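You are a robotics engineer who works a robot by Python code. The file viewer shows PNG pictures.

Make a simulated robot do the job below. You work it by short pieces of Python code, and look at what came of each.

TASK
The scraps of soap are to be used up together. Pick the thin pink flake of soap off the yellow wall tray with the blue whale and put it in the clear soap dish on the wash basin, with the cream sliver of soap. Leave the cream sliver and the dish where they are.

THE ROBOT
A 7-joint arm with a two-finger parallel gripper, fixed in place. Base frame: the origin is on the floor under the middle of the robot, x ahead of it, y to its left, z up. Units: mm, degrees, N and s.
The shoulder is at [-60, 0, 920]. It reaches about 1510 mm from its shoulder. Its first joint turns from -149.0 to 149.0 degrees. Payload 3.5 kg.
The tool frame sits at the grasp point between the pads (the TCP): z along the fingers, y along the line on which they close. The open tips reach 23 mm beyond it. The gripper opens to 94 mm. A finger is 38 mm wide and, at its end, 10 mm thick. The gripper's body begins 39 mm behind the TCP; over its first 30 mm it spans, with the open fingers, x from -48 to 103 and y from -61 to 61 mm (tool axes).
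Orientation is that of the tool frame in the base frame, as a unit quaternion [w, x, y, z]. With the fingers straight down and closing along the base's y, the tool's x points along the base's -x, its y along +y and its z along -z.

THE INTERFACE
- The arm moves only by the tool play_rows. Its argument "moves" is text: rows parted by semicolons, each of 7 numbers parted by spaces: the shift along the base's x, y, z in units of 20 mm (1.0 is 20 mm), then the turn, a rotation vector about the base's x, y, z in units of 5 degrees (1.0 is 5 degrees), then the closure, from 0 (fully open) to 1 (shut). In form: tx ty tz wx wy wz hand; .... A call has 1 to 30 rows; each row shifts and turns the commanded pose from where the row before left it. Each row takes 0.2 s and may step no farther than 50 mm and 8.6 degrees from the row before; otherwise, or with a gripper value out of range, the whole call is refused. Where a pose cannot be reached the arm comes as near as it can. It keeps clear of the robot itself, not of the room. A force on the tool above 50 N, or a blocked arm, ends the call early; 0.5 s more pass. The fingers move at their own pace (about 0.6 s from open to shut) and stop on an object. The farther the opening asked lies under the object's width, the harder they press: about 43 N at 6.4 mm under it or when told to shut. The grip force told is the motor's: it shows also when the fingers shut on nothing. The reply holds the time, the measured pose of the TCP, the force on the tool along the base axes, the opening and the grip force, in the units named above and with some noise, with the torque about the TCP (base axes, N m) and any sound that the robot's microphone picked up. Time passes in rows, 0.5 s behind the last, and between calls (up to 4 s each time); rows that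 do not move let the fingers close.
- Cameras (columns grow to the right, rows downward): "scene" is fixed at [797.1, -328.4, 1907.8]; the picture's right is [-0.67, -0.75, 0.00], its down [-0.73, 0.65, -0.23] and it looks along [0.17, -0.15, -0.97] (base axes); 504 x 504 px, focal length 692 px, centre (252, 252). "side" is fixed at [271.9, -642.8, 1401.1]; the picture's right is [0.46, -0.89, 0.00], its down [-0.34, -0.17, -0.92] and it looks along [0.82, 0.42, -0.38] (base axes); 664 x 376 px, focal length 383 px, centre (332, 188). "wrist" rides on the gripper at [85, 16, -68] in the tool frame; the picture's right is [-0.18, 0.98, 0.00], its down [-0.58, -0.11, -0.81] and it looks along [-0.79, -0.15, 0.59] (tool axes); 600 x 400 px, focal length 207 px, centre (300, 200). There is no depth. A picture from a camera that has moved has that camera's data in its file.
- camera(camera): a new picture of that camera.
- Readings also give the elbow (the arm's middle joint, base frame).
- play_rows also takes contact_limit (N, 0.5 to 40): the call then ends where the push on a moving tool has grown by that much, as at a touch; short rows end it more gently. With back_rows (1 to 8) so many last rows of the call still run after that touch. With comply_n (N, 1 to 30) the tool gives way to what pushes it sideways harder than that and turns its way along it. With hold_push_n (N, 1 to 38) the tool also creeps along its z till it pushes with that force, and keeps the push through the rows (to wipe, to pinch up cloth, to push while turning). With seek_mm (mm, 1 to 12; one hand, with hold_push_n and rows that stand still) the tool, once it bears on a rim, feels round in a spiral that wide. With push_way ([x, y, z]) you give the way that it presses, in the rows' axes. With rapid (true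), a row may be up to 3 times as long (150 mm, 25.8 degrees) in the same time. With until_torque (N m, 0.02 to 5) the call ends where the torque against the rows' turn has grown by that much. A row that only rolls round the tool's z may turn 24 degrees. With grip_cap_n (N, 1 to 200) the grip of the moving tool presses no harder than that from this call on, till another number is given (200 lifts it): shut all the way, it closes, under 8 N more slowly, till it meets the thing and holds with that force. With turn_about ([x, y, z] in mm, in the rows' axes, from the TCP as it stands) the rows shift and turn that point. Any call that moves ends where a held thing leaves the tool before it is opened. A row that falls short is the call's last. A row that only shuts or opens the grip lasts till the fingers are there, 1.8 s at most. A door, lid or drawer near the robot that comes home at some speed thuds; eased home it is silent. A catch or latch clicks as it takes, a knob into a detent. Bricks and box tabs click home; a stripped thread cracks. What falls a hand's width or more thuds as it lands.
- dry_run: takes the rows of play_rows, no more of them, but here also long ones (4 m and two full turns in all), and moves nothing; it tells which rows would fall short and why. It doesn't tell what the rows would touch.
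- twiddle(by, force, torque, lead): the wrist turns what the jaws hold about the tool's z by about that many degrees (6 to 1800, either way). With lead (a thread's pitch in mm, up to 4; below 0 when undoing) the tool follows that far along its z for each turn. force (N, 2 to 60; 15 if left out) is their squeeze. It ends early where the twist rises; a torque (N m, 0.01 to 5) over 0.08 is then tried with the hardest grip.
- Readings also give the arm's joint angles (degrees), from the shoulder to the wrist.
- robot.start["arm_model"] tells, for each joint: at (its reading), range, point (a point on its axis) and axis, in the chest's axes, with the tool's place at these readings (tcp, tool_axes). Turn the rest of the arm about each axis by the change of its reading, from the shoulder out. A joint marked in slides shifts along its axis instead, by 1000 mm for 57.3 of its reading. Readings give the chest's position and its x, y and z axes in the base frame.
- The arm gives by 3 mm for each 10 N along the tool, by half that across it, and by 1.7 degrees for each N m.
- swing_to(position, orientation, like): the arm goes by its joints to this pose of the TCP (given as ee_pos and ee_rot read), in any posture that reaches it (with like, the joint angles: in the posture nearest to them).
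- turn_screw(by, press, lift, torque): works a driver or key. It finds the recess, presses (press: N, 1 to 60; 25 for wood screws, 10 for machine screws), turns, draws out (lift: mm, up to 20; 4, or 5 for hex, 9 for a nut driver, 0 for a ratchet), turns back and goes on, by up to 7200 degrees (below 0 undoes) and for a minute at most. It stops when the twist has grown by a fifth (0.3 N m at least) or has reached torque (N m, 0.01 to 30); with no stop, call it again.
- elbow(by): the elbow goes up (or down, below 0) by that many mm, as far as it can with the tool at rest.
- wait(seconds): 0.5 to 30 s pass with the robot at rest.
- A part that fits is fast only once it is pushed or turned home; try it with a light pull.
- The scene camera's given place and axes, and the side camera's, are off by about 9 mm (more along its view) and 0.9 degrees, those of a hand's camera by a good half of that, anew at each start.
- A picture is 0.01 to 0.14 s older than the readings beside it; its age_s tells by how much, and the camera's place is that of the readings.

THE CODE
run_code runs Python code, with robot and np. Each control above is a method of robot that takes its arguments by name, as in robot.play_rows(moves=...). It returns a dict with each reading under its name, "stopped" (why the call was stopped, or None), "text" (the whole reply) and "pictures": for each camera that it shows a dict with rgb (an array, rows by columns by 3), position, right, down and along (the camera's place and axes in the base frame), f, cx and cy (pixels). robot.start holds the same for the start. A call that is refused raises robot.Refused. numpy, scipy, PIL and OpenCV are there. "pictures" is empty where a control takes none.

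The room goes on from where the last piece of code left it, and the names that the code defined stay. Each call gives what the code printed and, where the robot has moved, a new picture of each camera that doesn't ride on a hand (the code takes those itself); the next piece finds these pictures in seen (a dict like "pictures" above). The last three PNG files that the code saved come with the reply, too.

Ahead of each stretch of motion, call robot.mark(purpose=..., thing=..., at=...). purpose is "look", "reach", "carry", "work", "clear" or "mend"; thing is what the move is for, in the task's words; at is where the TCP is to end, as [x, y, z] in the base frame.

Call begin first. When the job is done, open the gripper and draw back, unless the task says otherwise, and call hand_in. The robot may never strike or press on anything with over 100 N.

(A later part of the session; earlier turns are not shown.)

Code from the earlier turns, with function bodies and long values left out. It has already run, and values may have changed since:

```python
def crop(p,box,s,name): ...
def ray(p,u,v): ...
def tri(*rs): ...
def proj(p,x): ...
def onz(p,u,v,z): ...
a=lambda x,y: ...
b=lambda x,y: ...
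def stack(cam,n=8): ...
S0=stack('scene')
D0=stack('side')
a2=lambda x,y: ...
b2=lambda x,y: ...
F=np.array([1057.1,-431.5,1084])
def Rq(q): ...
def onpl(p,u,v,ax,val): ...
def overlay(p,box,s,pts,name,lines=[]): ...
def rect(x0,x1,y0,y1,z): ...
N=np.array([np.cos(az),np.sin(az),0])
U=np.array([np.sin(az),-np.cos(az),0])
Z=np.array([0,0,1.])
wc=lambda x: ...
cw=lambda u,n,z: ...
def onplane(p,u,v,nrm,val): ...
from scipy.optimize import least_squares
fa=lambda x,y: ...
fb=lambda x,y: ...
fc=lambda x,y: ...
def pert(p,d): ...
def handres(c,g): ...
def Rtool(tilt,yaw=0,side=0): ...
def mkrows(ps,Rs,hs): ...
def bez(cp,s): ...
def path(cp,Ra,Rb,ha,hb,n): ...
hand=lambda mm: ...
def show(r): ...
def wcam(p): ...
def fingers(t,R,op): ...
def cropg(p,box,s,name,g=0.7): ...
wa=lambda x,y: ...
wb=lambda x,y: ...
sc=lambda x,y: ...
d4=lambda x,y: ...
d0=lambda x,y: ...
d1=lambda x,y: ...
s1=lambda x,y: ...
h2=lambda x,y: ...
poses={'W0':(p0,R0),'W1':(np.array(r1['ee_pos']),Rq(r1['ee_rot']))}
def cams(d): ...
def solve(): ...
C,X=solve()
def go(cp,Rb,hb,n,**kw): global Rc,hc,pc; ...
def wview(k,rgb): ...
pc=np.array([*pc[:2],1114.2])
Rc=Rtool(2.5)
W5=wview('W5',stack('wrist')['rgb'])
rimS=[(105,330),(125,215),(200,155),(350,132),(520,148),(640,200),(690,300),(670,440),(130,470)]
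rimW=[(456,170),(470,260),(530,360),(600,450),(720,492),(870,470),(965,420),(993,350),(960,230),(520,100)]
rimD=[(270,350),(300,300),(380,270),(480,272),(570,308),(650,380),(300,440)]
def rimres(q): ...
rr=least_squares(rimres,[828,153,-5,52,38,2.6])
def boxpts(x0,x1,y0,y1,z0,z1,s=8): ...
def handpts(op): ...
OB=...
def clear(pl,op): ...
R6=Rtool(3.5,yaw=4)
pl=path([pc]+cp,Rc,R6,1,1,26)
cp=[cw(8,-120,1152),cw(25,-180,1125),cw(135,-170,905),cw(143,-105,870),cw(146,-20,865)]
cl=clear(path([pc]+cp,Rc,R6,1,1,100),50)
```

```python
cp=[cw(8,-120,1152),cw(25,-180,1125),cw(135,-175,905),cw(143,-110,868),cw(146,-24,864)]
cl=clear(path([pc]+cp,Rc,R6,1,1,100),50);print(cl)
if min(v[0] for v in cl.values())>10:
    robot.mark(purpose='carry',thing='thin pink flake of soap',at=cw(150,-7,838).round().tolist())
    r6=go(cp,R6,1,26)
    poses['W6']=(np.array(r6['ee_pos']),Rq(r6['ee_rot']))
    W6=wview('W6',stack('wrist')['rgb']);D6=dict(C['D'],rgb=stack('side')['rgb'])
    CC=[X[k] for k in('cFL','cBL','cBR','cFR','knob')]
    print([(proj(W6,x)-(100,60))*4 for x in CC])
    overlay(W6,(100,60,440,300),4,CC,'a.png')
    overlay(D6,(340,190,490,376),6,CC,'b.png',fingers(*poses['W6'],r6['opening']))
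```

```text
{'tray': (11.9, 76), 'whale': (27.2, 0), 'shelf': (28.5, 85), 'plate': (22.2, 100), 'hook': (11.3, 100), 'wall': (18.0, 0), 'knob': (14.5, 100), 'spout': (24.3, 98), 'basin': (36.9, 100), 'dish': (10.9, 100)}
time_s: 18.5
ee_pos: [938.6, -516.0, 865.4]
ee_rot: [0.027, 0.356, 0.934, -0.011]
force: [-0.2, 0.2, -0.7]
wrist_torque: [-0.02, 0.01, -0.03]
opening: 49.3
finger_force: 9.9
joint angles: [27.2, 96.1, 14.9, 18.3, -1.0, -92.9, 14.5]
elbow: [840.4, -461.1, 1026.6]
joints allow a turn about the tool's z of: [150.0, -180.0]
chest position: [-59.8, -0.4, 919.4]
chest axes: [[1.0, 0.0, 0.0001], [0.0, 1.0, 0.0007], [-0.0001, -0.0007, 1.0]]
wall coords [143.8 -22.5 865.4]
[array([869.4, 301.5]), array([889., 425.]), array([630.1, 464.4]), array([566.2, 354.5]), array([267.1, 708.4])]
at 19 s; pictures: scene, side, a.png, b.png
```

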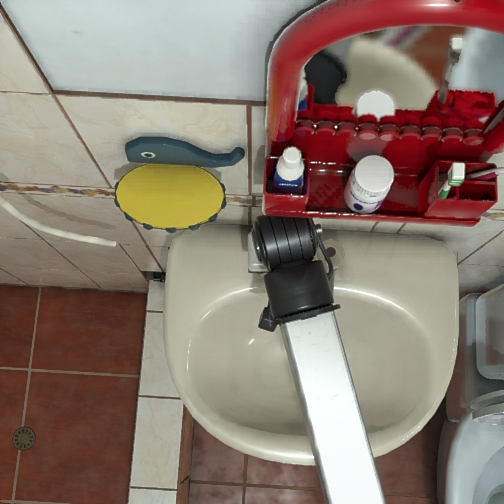

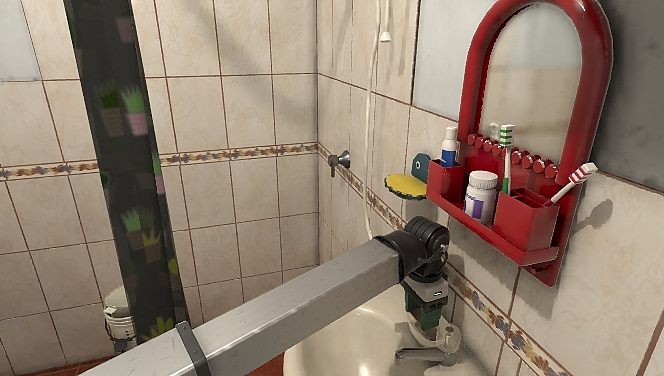

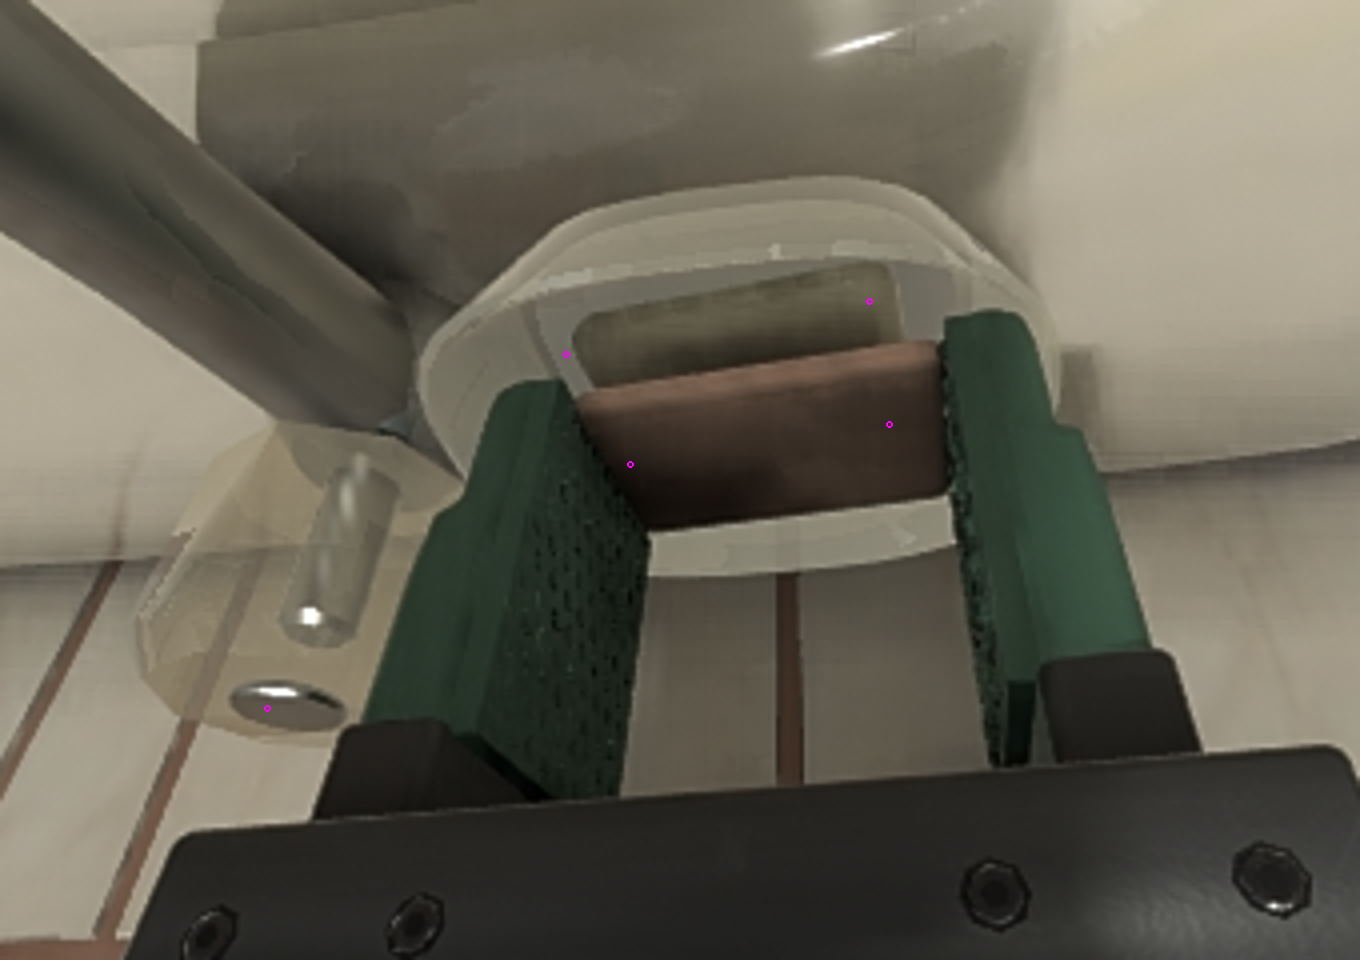

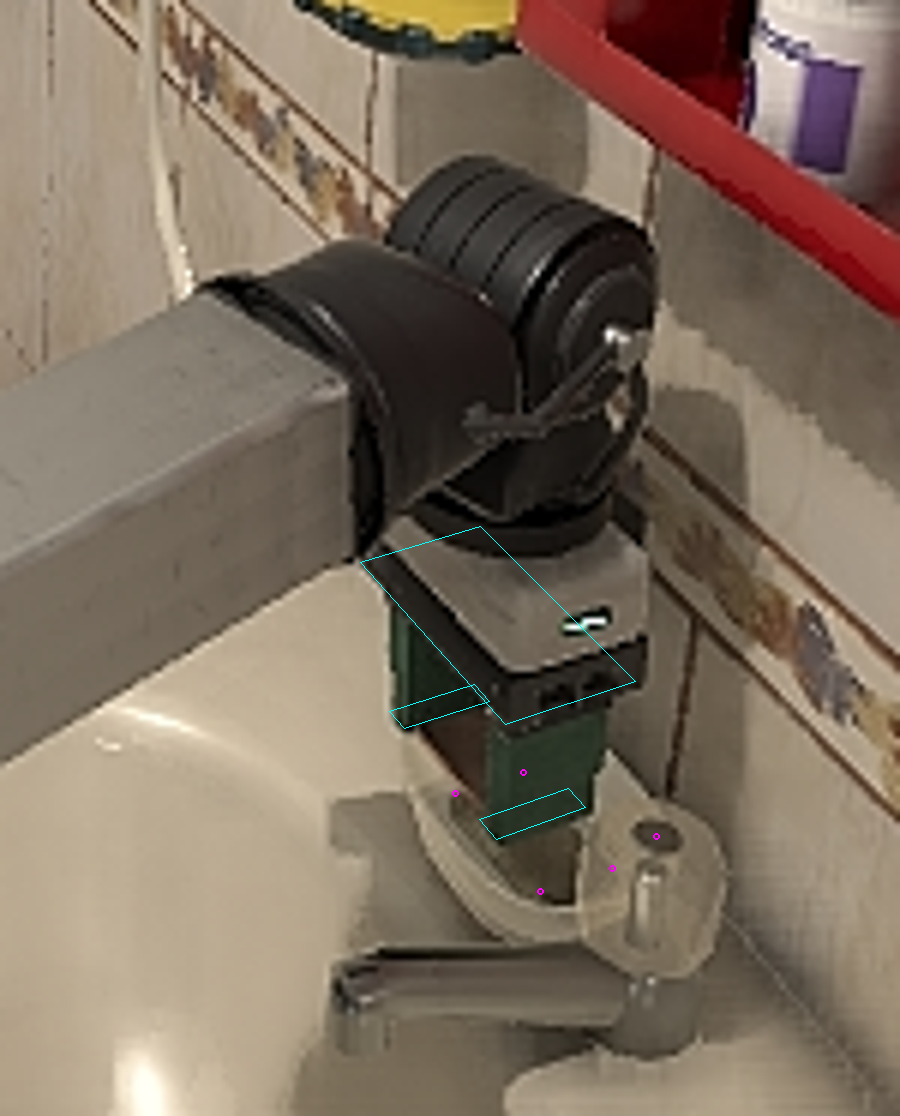

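```python
robot.mark(purpose='carry',thing='thin pink flake of soap',at=cw(150,-10,837).round().tolist())
cpl=[pc,cw(149,-12,863),cw(149.5,-10,856),cw(149.5,-10,846)]
ps_=[bez(cpl,s) for s in [0,.05,.14,.27,.42,.58,.74,.88,1]]
for s in [2.5,1.5,1]+[0.6]*14: ps_.append(ps_[-1]-s*Z)
print(len(ps_),wc(ps_[-1]))
r7=robot.play_rows(moves=mkrows(ps_,[Rc]*len(ps_),[1]*len(ps_)),contact_limit=2);show(r7)
poses['W7']=(np.array(r7['ee_pos']),Rq(r7['ee_rot']))
W7=wview('W7',stack('wrist')['rgb']);D7=dict(C['D'],rgb=stack('side')['rgb'])
cropg(W7,(100,60,440,300),4,'a.png')
cropg(D7,(385,270,485,376),10,'b.png')
```

```text
26 [149.5 -10.  832.6]
time_s: 22.5
ee_pos: [944.8, -528.6, 839.9]
ee_rot: [0.027, 0.356, 0.934, -0.011]
force: [0.5, -0.4, 0.4]
wrist_torque: [0.02, -0.01, 0.0]
opening: 49.3
finger_force: 10.2
joint angles: [27.6, 94.7, 15.2, 18.5, -1.0, -91.6, 14.1]
elbow: [850.6, -475.3, 1007.7]
joints allow a turn about the tool's z of: [150.0, -180.0]
chest position: [-59.8, -0.4, 919.4]
chest axes: [[1.0, 0.0, 0.0001], [0.0, 1.0, 0.0006], [-0.0001, -0.0006, 1.0]]
stopped in row 17: the force on the tool changed by as much as was asked; the commanded pose now lies on the row's line, as far along as the tool got
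wall coords [148.2  -9.2 839.9]
at 22 s; pictures: scene, side, a.png, b.png
```

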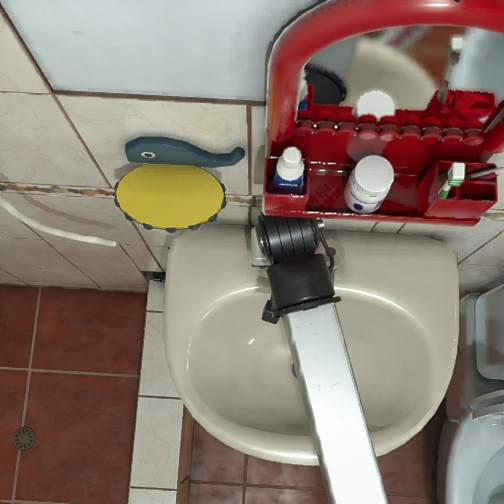

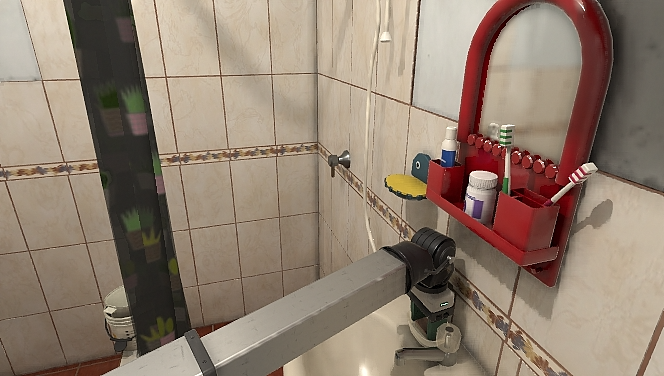

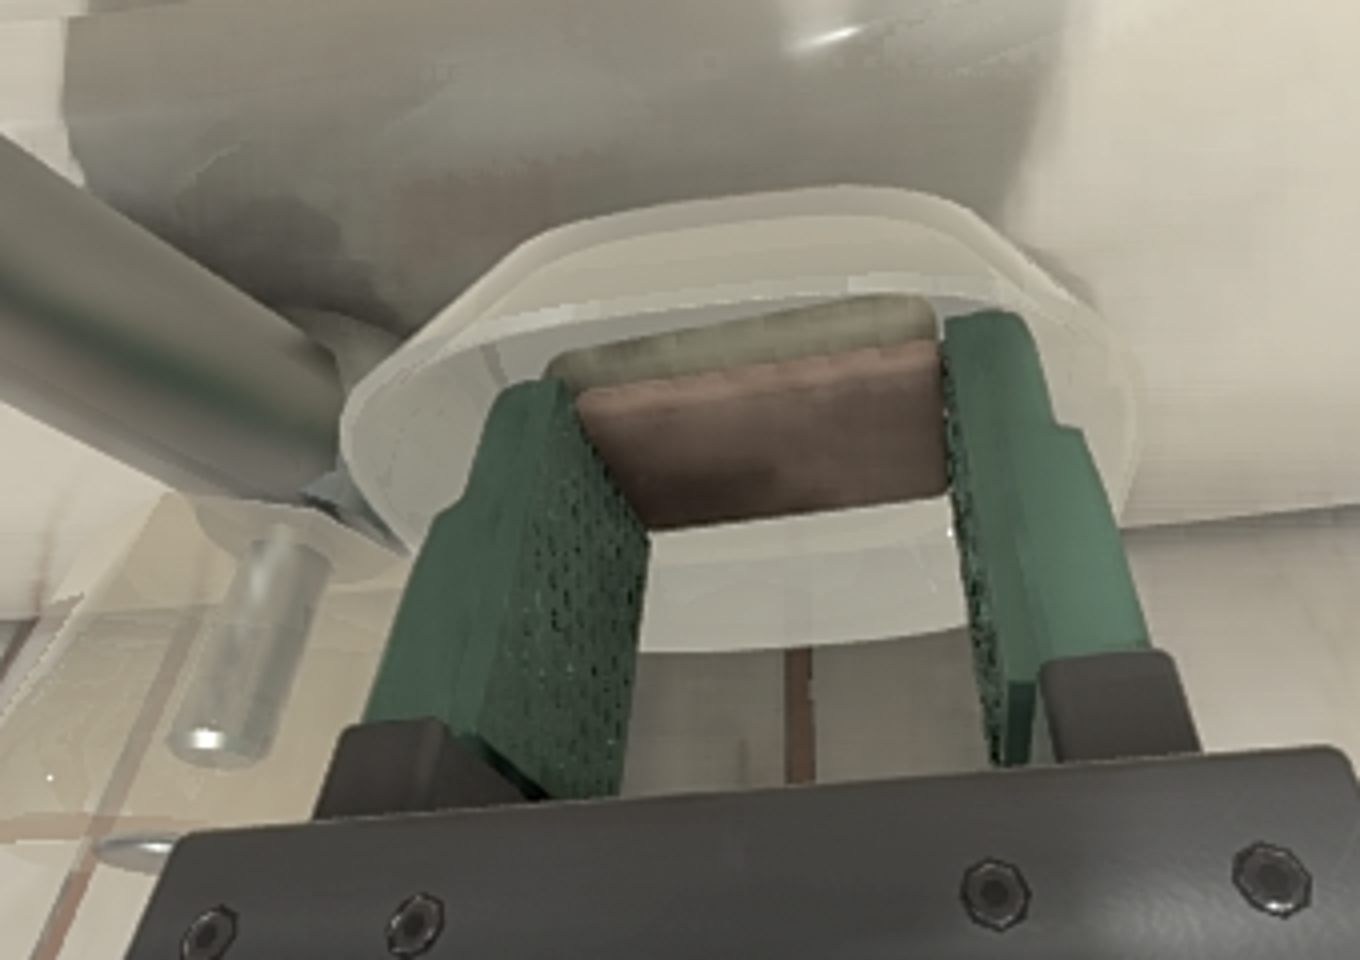

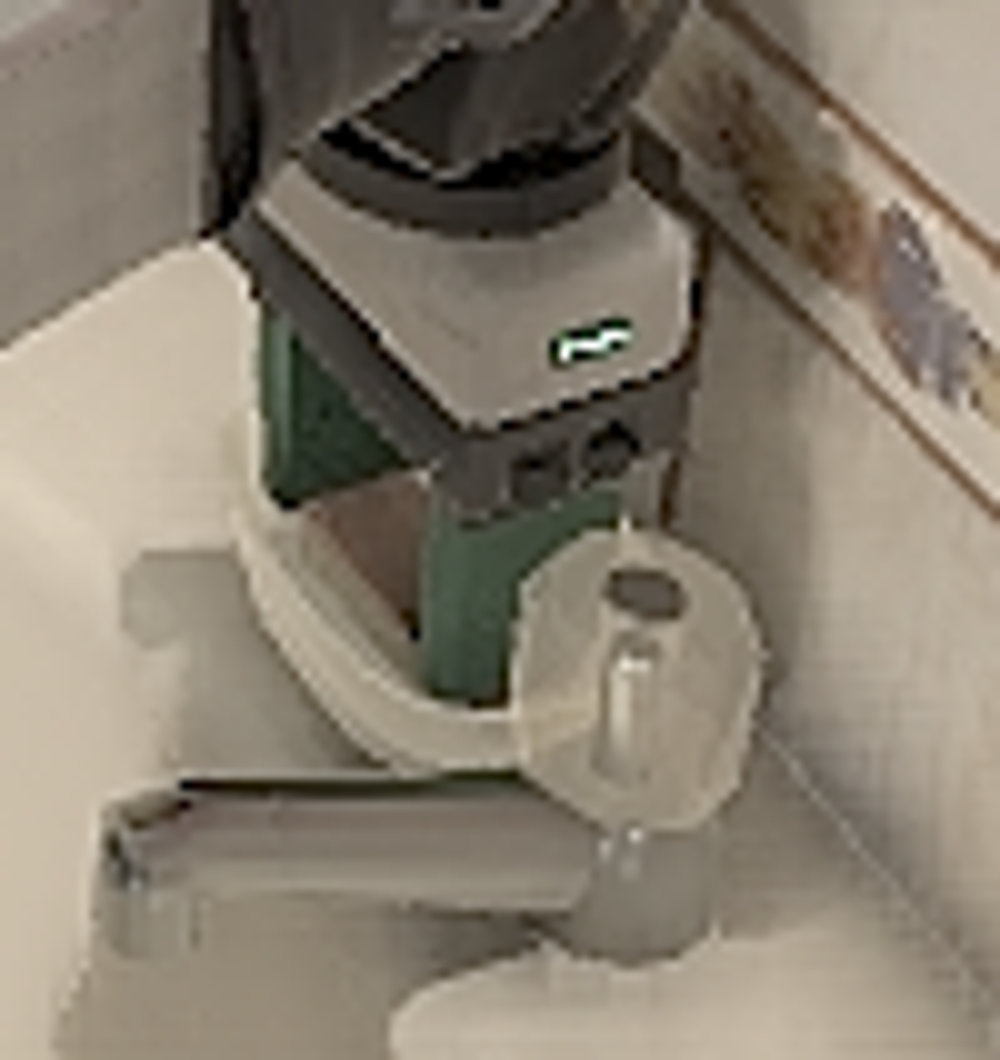

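```python
pc=cw(149.5,-10,839)
robot.mark(purpose='clear',thing='thin pink flake of soap',at=cw(135,-140,895).round().tolist())
hc=hand(57)
r8=robot.play_rows(moves='0 0 0.02 0 0 0 %.4f; 0 0 0 0 0 0 %.4f'%(hc,hc));show(r8)
W8=wview('W7',stack('wrist')['rgb'])
cropg(W8,(100,60,440,300),4,'a.png')
```

```text
time_s: 23.2
ee_pos: [945.7, -528.3, 841.3]
ee_rot: [0.026, 0.356, 0.934, -0.01]
force: [-0.1, -0.1, -0.2]
wrist_torque: [-0.03, 0.0, -0.01]
opening: 57.3
finger_force: 0.1
joint angles: [27.6, 94.8, 15.2, 18.6, -0.9, -91.6, 14.1]
elbow: [850.6, -475.3, 1007.7]
joints allow a turn about the tool's z of: [150.0, -180.0]
chest position: [-59.8, -0.4, 919.4]
chest axes: [[1.0, 0.0, 0.0001], [0.0, 1.0, 0.0007], [-0.0001, -0.0007, 1.0]]
wall coords [147.3  -8.8 841.3]
at 23 s; pictures: scene, side, a.png
```

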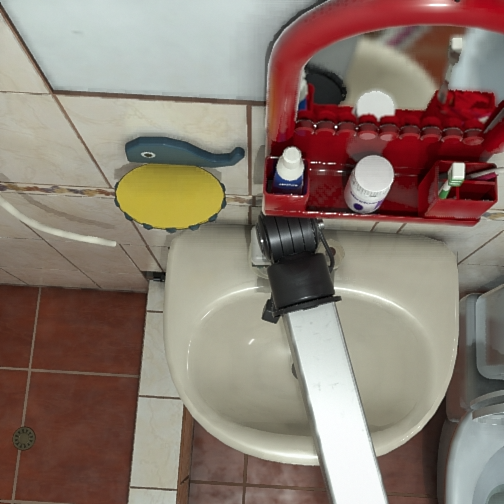

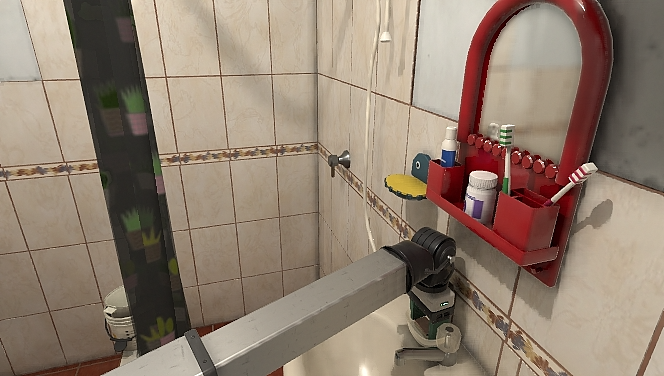

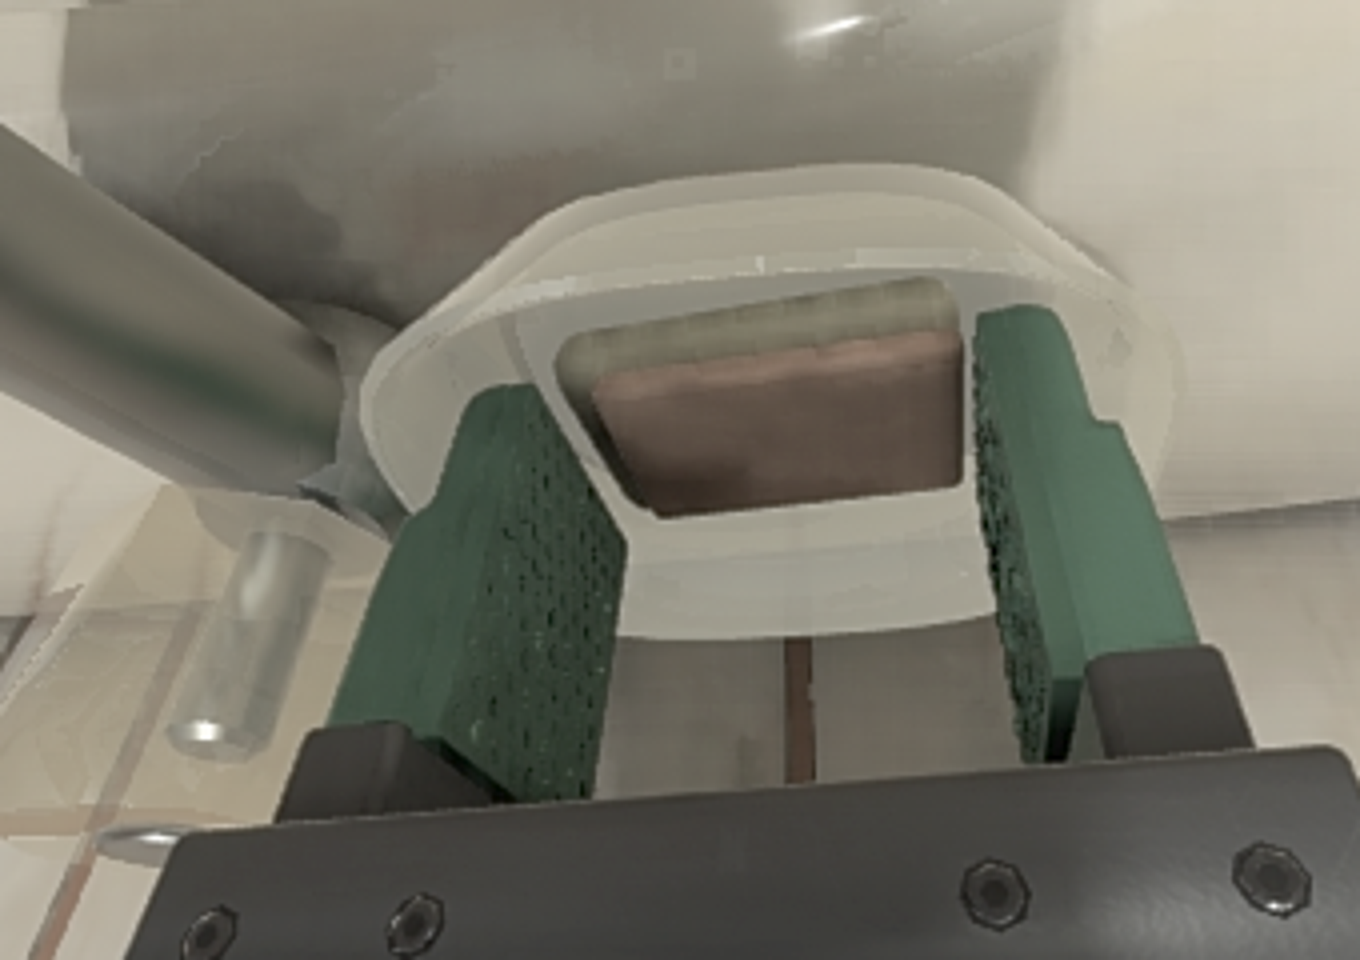

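```python
pc=pc+0.4*Z
up=[pc+z*Z for z in(0,1.5,5,10,16)]
cpl=[up[-1],cw(149,-11,868),cw(143,-50,870),cw(120,-150,895)]
ps_=up+[bez(cpl,s) for s in[.17,.33,.47,.6,.72,.83,.92,.975,1]]
hs=[hc]*9+[hand(66),hand(78),hand(88),0,0]
print([wc(x).round().tolist() for x in ps_])
print(clear((ps_[5:],[Rc]*20),58),clear((ps_[9:],[Rc]*20),94))
robot.mark(purpose='clear',thing='thin pink flake of soap',at=ps_[-1].round().tolist())
r9=robot.play_rows(moves=mkrows(ps_,[Rc]*len(ps_),hs));show(r9)
poses['W9']=(np.array(r9['ee_pos']),Rq(r9['ee_rot']))
W9=wview('W9',stack('wrist')['rgb']);S9=stack('scene');D9=stack('side')
crop(W9,(130,120,430,280),4,'a.png')
im=np.hstack([S0['rgb'][215:300,240:355],S9['rgb'][215:300,240:355]]);crop({'rgb':im},(0,0,230,85),7,'b.png')
im=np.hstack([D0['rgb'][295:376,385:475],D9['rgb'][295:376,385:475]]);crop({'rgb':im},(0,0,180,81),8,'c.png')
```

```text
[[150.0, -10.0, 839.0], [150.0, -10.0, 841.0], [150.0, -10.0, 844.0], [150.0, -10.0, 849.0], [150.0, -10.0, 855.0], [149.0, -14.0, 861.0], [147.0, -24.0, 866.0], [144.0, -39.0, 870.0], [140.0, -58.0, 874.0], [136.0, -80.0, 879.0], [130.0, -104.0, 884.0], [125.0, -127.0, 889.0], [122.0, -143.0, 893.0], [120.0, -150.0, 895.0]]
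{'tray': (6.7, 4), 'whale': (34.4, 0), 'shelf': (25.1, 2), 'plate': (12.7, 0), 'hook': (9.9, 1), 'wall': (17.8, 0), 'knob': (7.1, 0), 'spout': (17.0, 0), 'basin': (34.0, 0), 'dish': (8.0, 0)} {'tray': (6.7, 0), 'whale': (86.9, 0), 'shelf': (35.6, 0), 'plate': (77.1, 0), 'hook': (58.3, 0), 'wall': (83.7, 0), 'knob': (28.0, 0), 'spout': (14.6, 0), 'basin': (51.6, 0), 'dish': (29.8, 0)}
time_s: 26.3
ee_pos: [868.7, -407.4, 897.1]
ee_rot: [0.028, 0.357, 0.934, -0.011]
force: [-0.8, -0.3, 0.4]
wrist_torque: [0.01, -0.01, 0.0]
opening: 94.3
finger_force: 0.1
joint angles: [23.5, 98.4, 12.0, 15.2, -1.2, -95.3, 18.2]
elbow: [768.8, -357.5, 1052.6]
joints allow a turn about the tool's z of: [150.0, -190.0]
chest position: [-59.8, -0.2, 919.4]
chest axes: [[1.0, 0.0, 0.0001], [0.0, 1.0, 0.0005], [-0.0001, -0.0005, 1.0]]
wall coords [ 117.7 -149.   897.1]
at 26 s; pictures: scene, side, a.png, b.png, c.png
```

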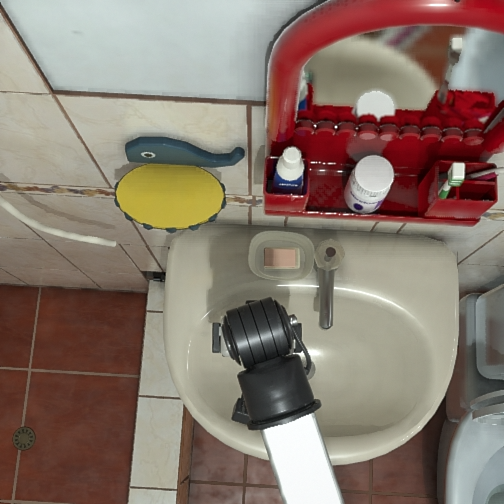

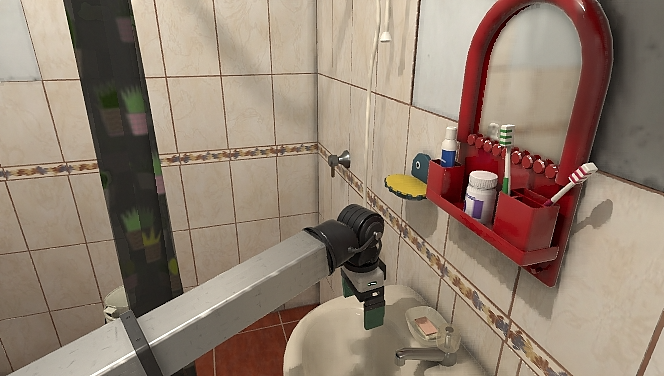

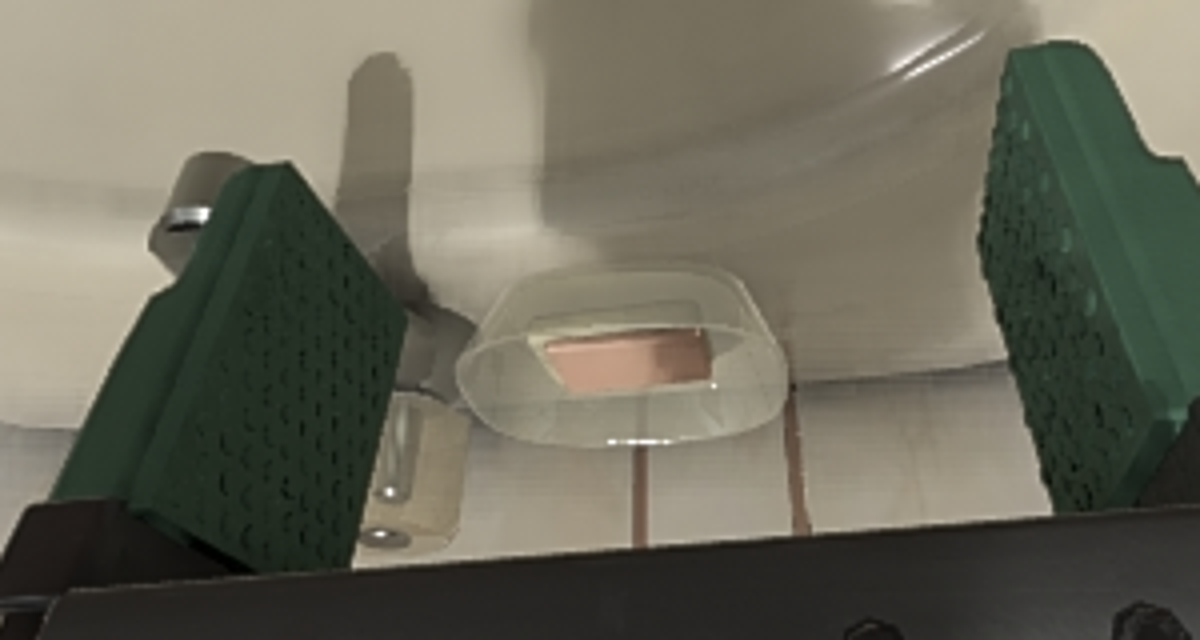

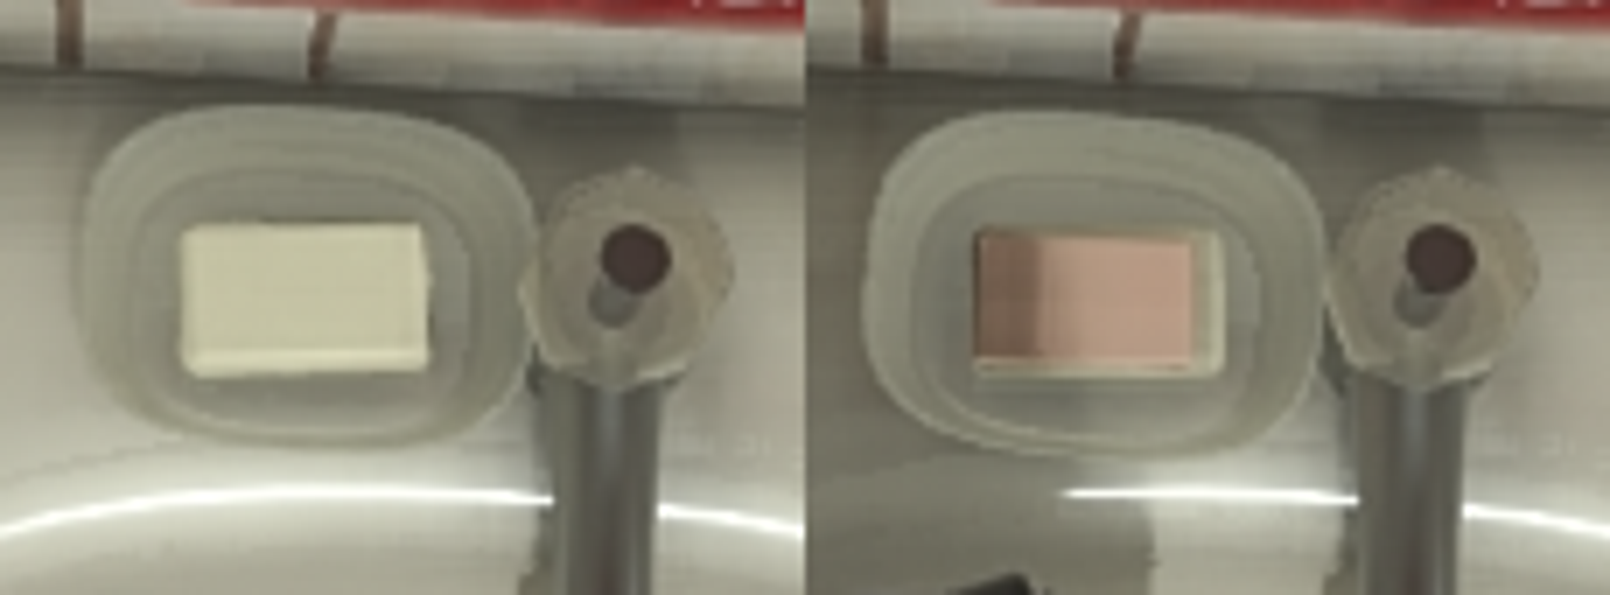

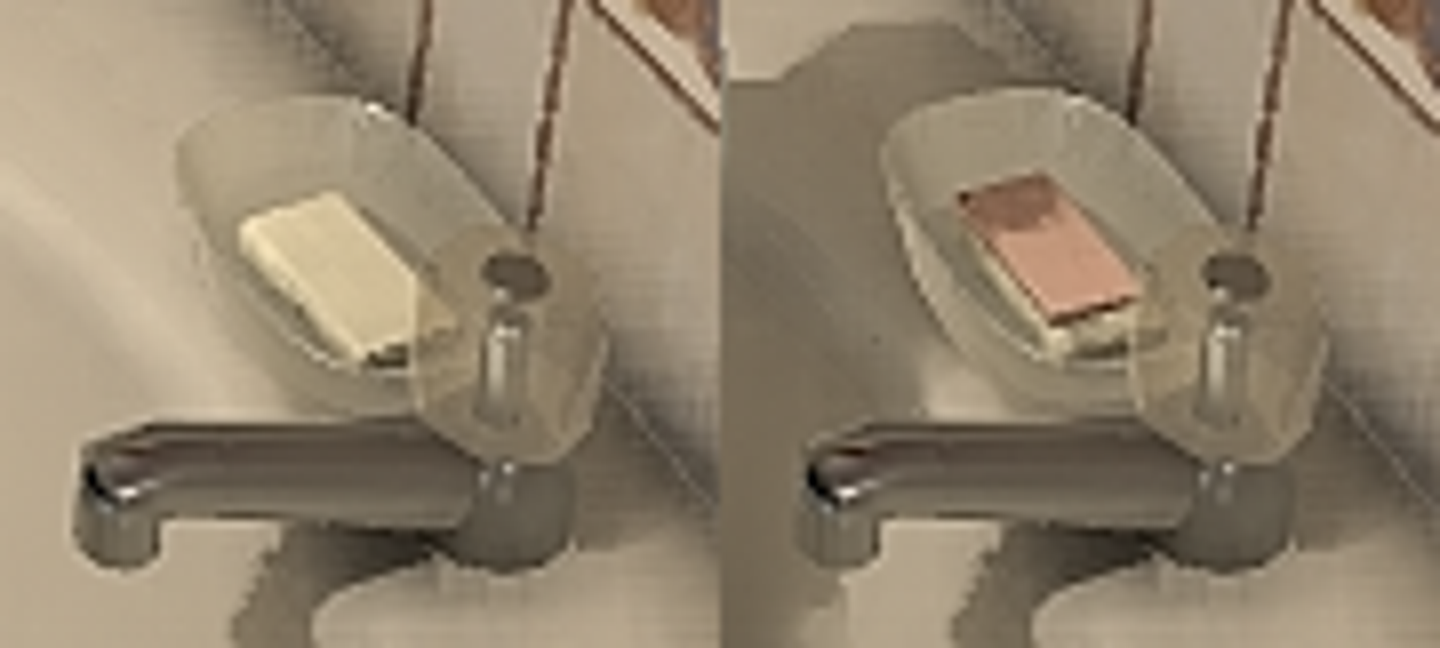

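Request:
hand_in()

```text
Handed in.
```

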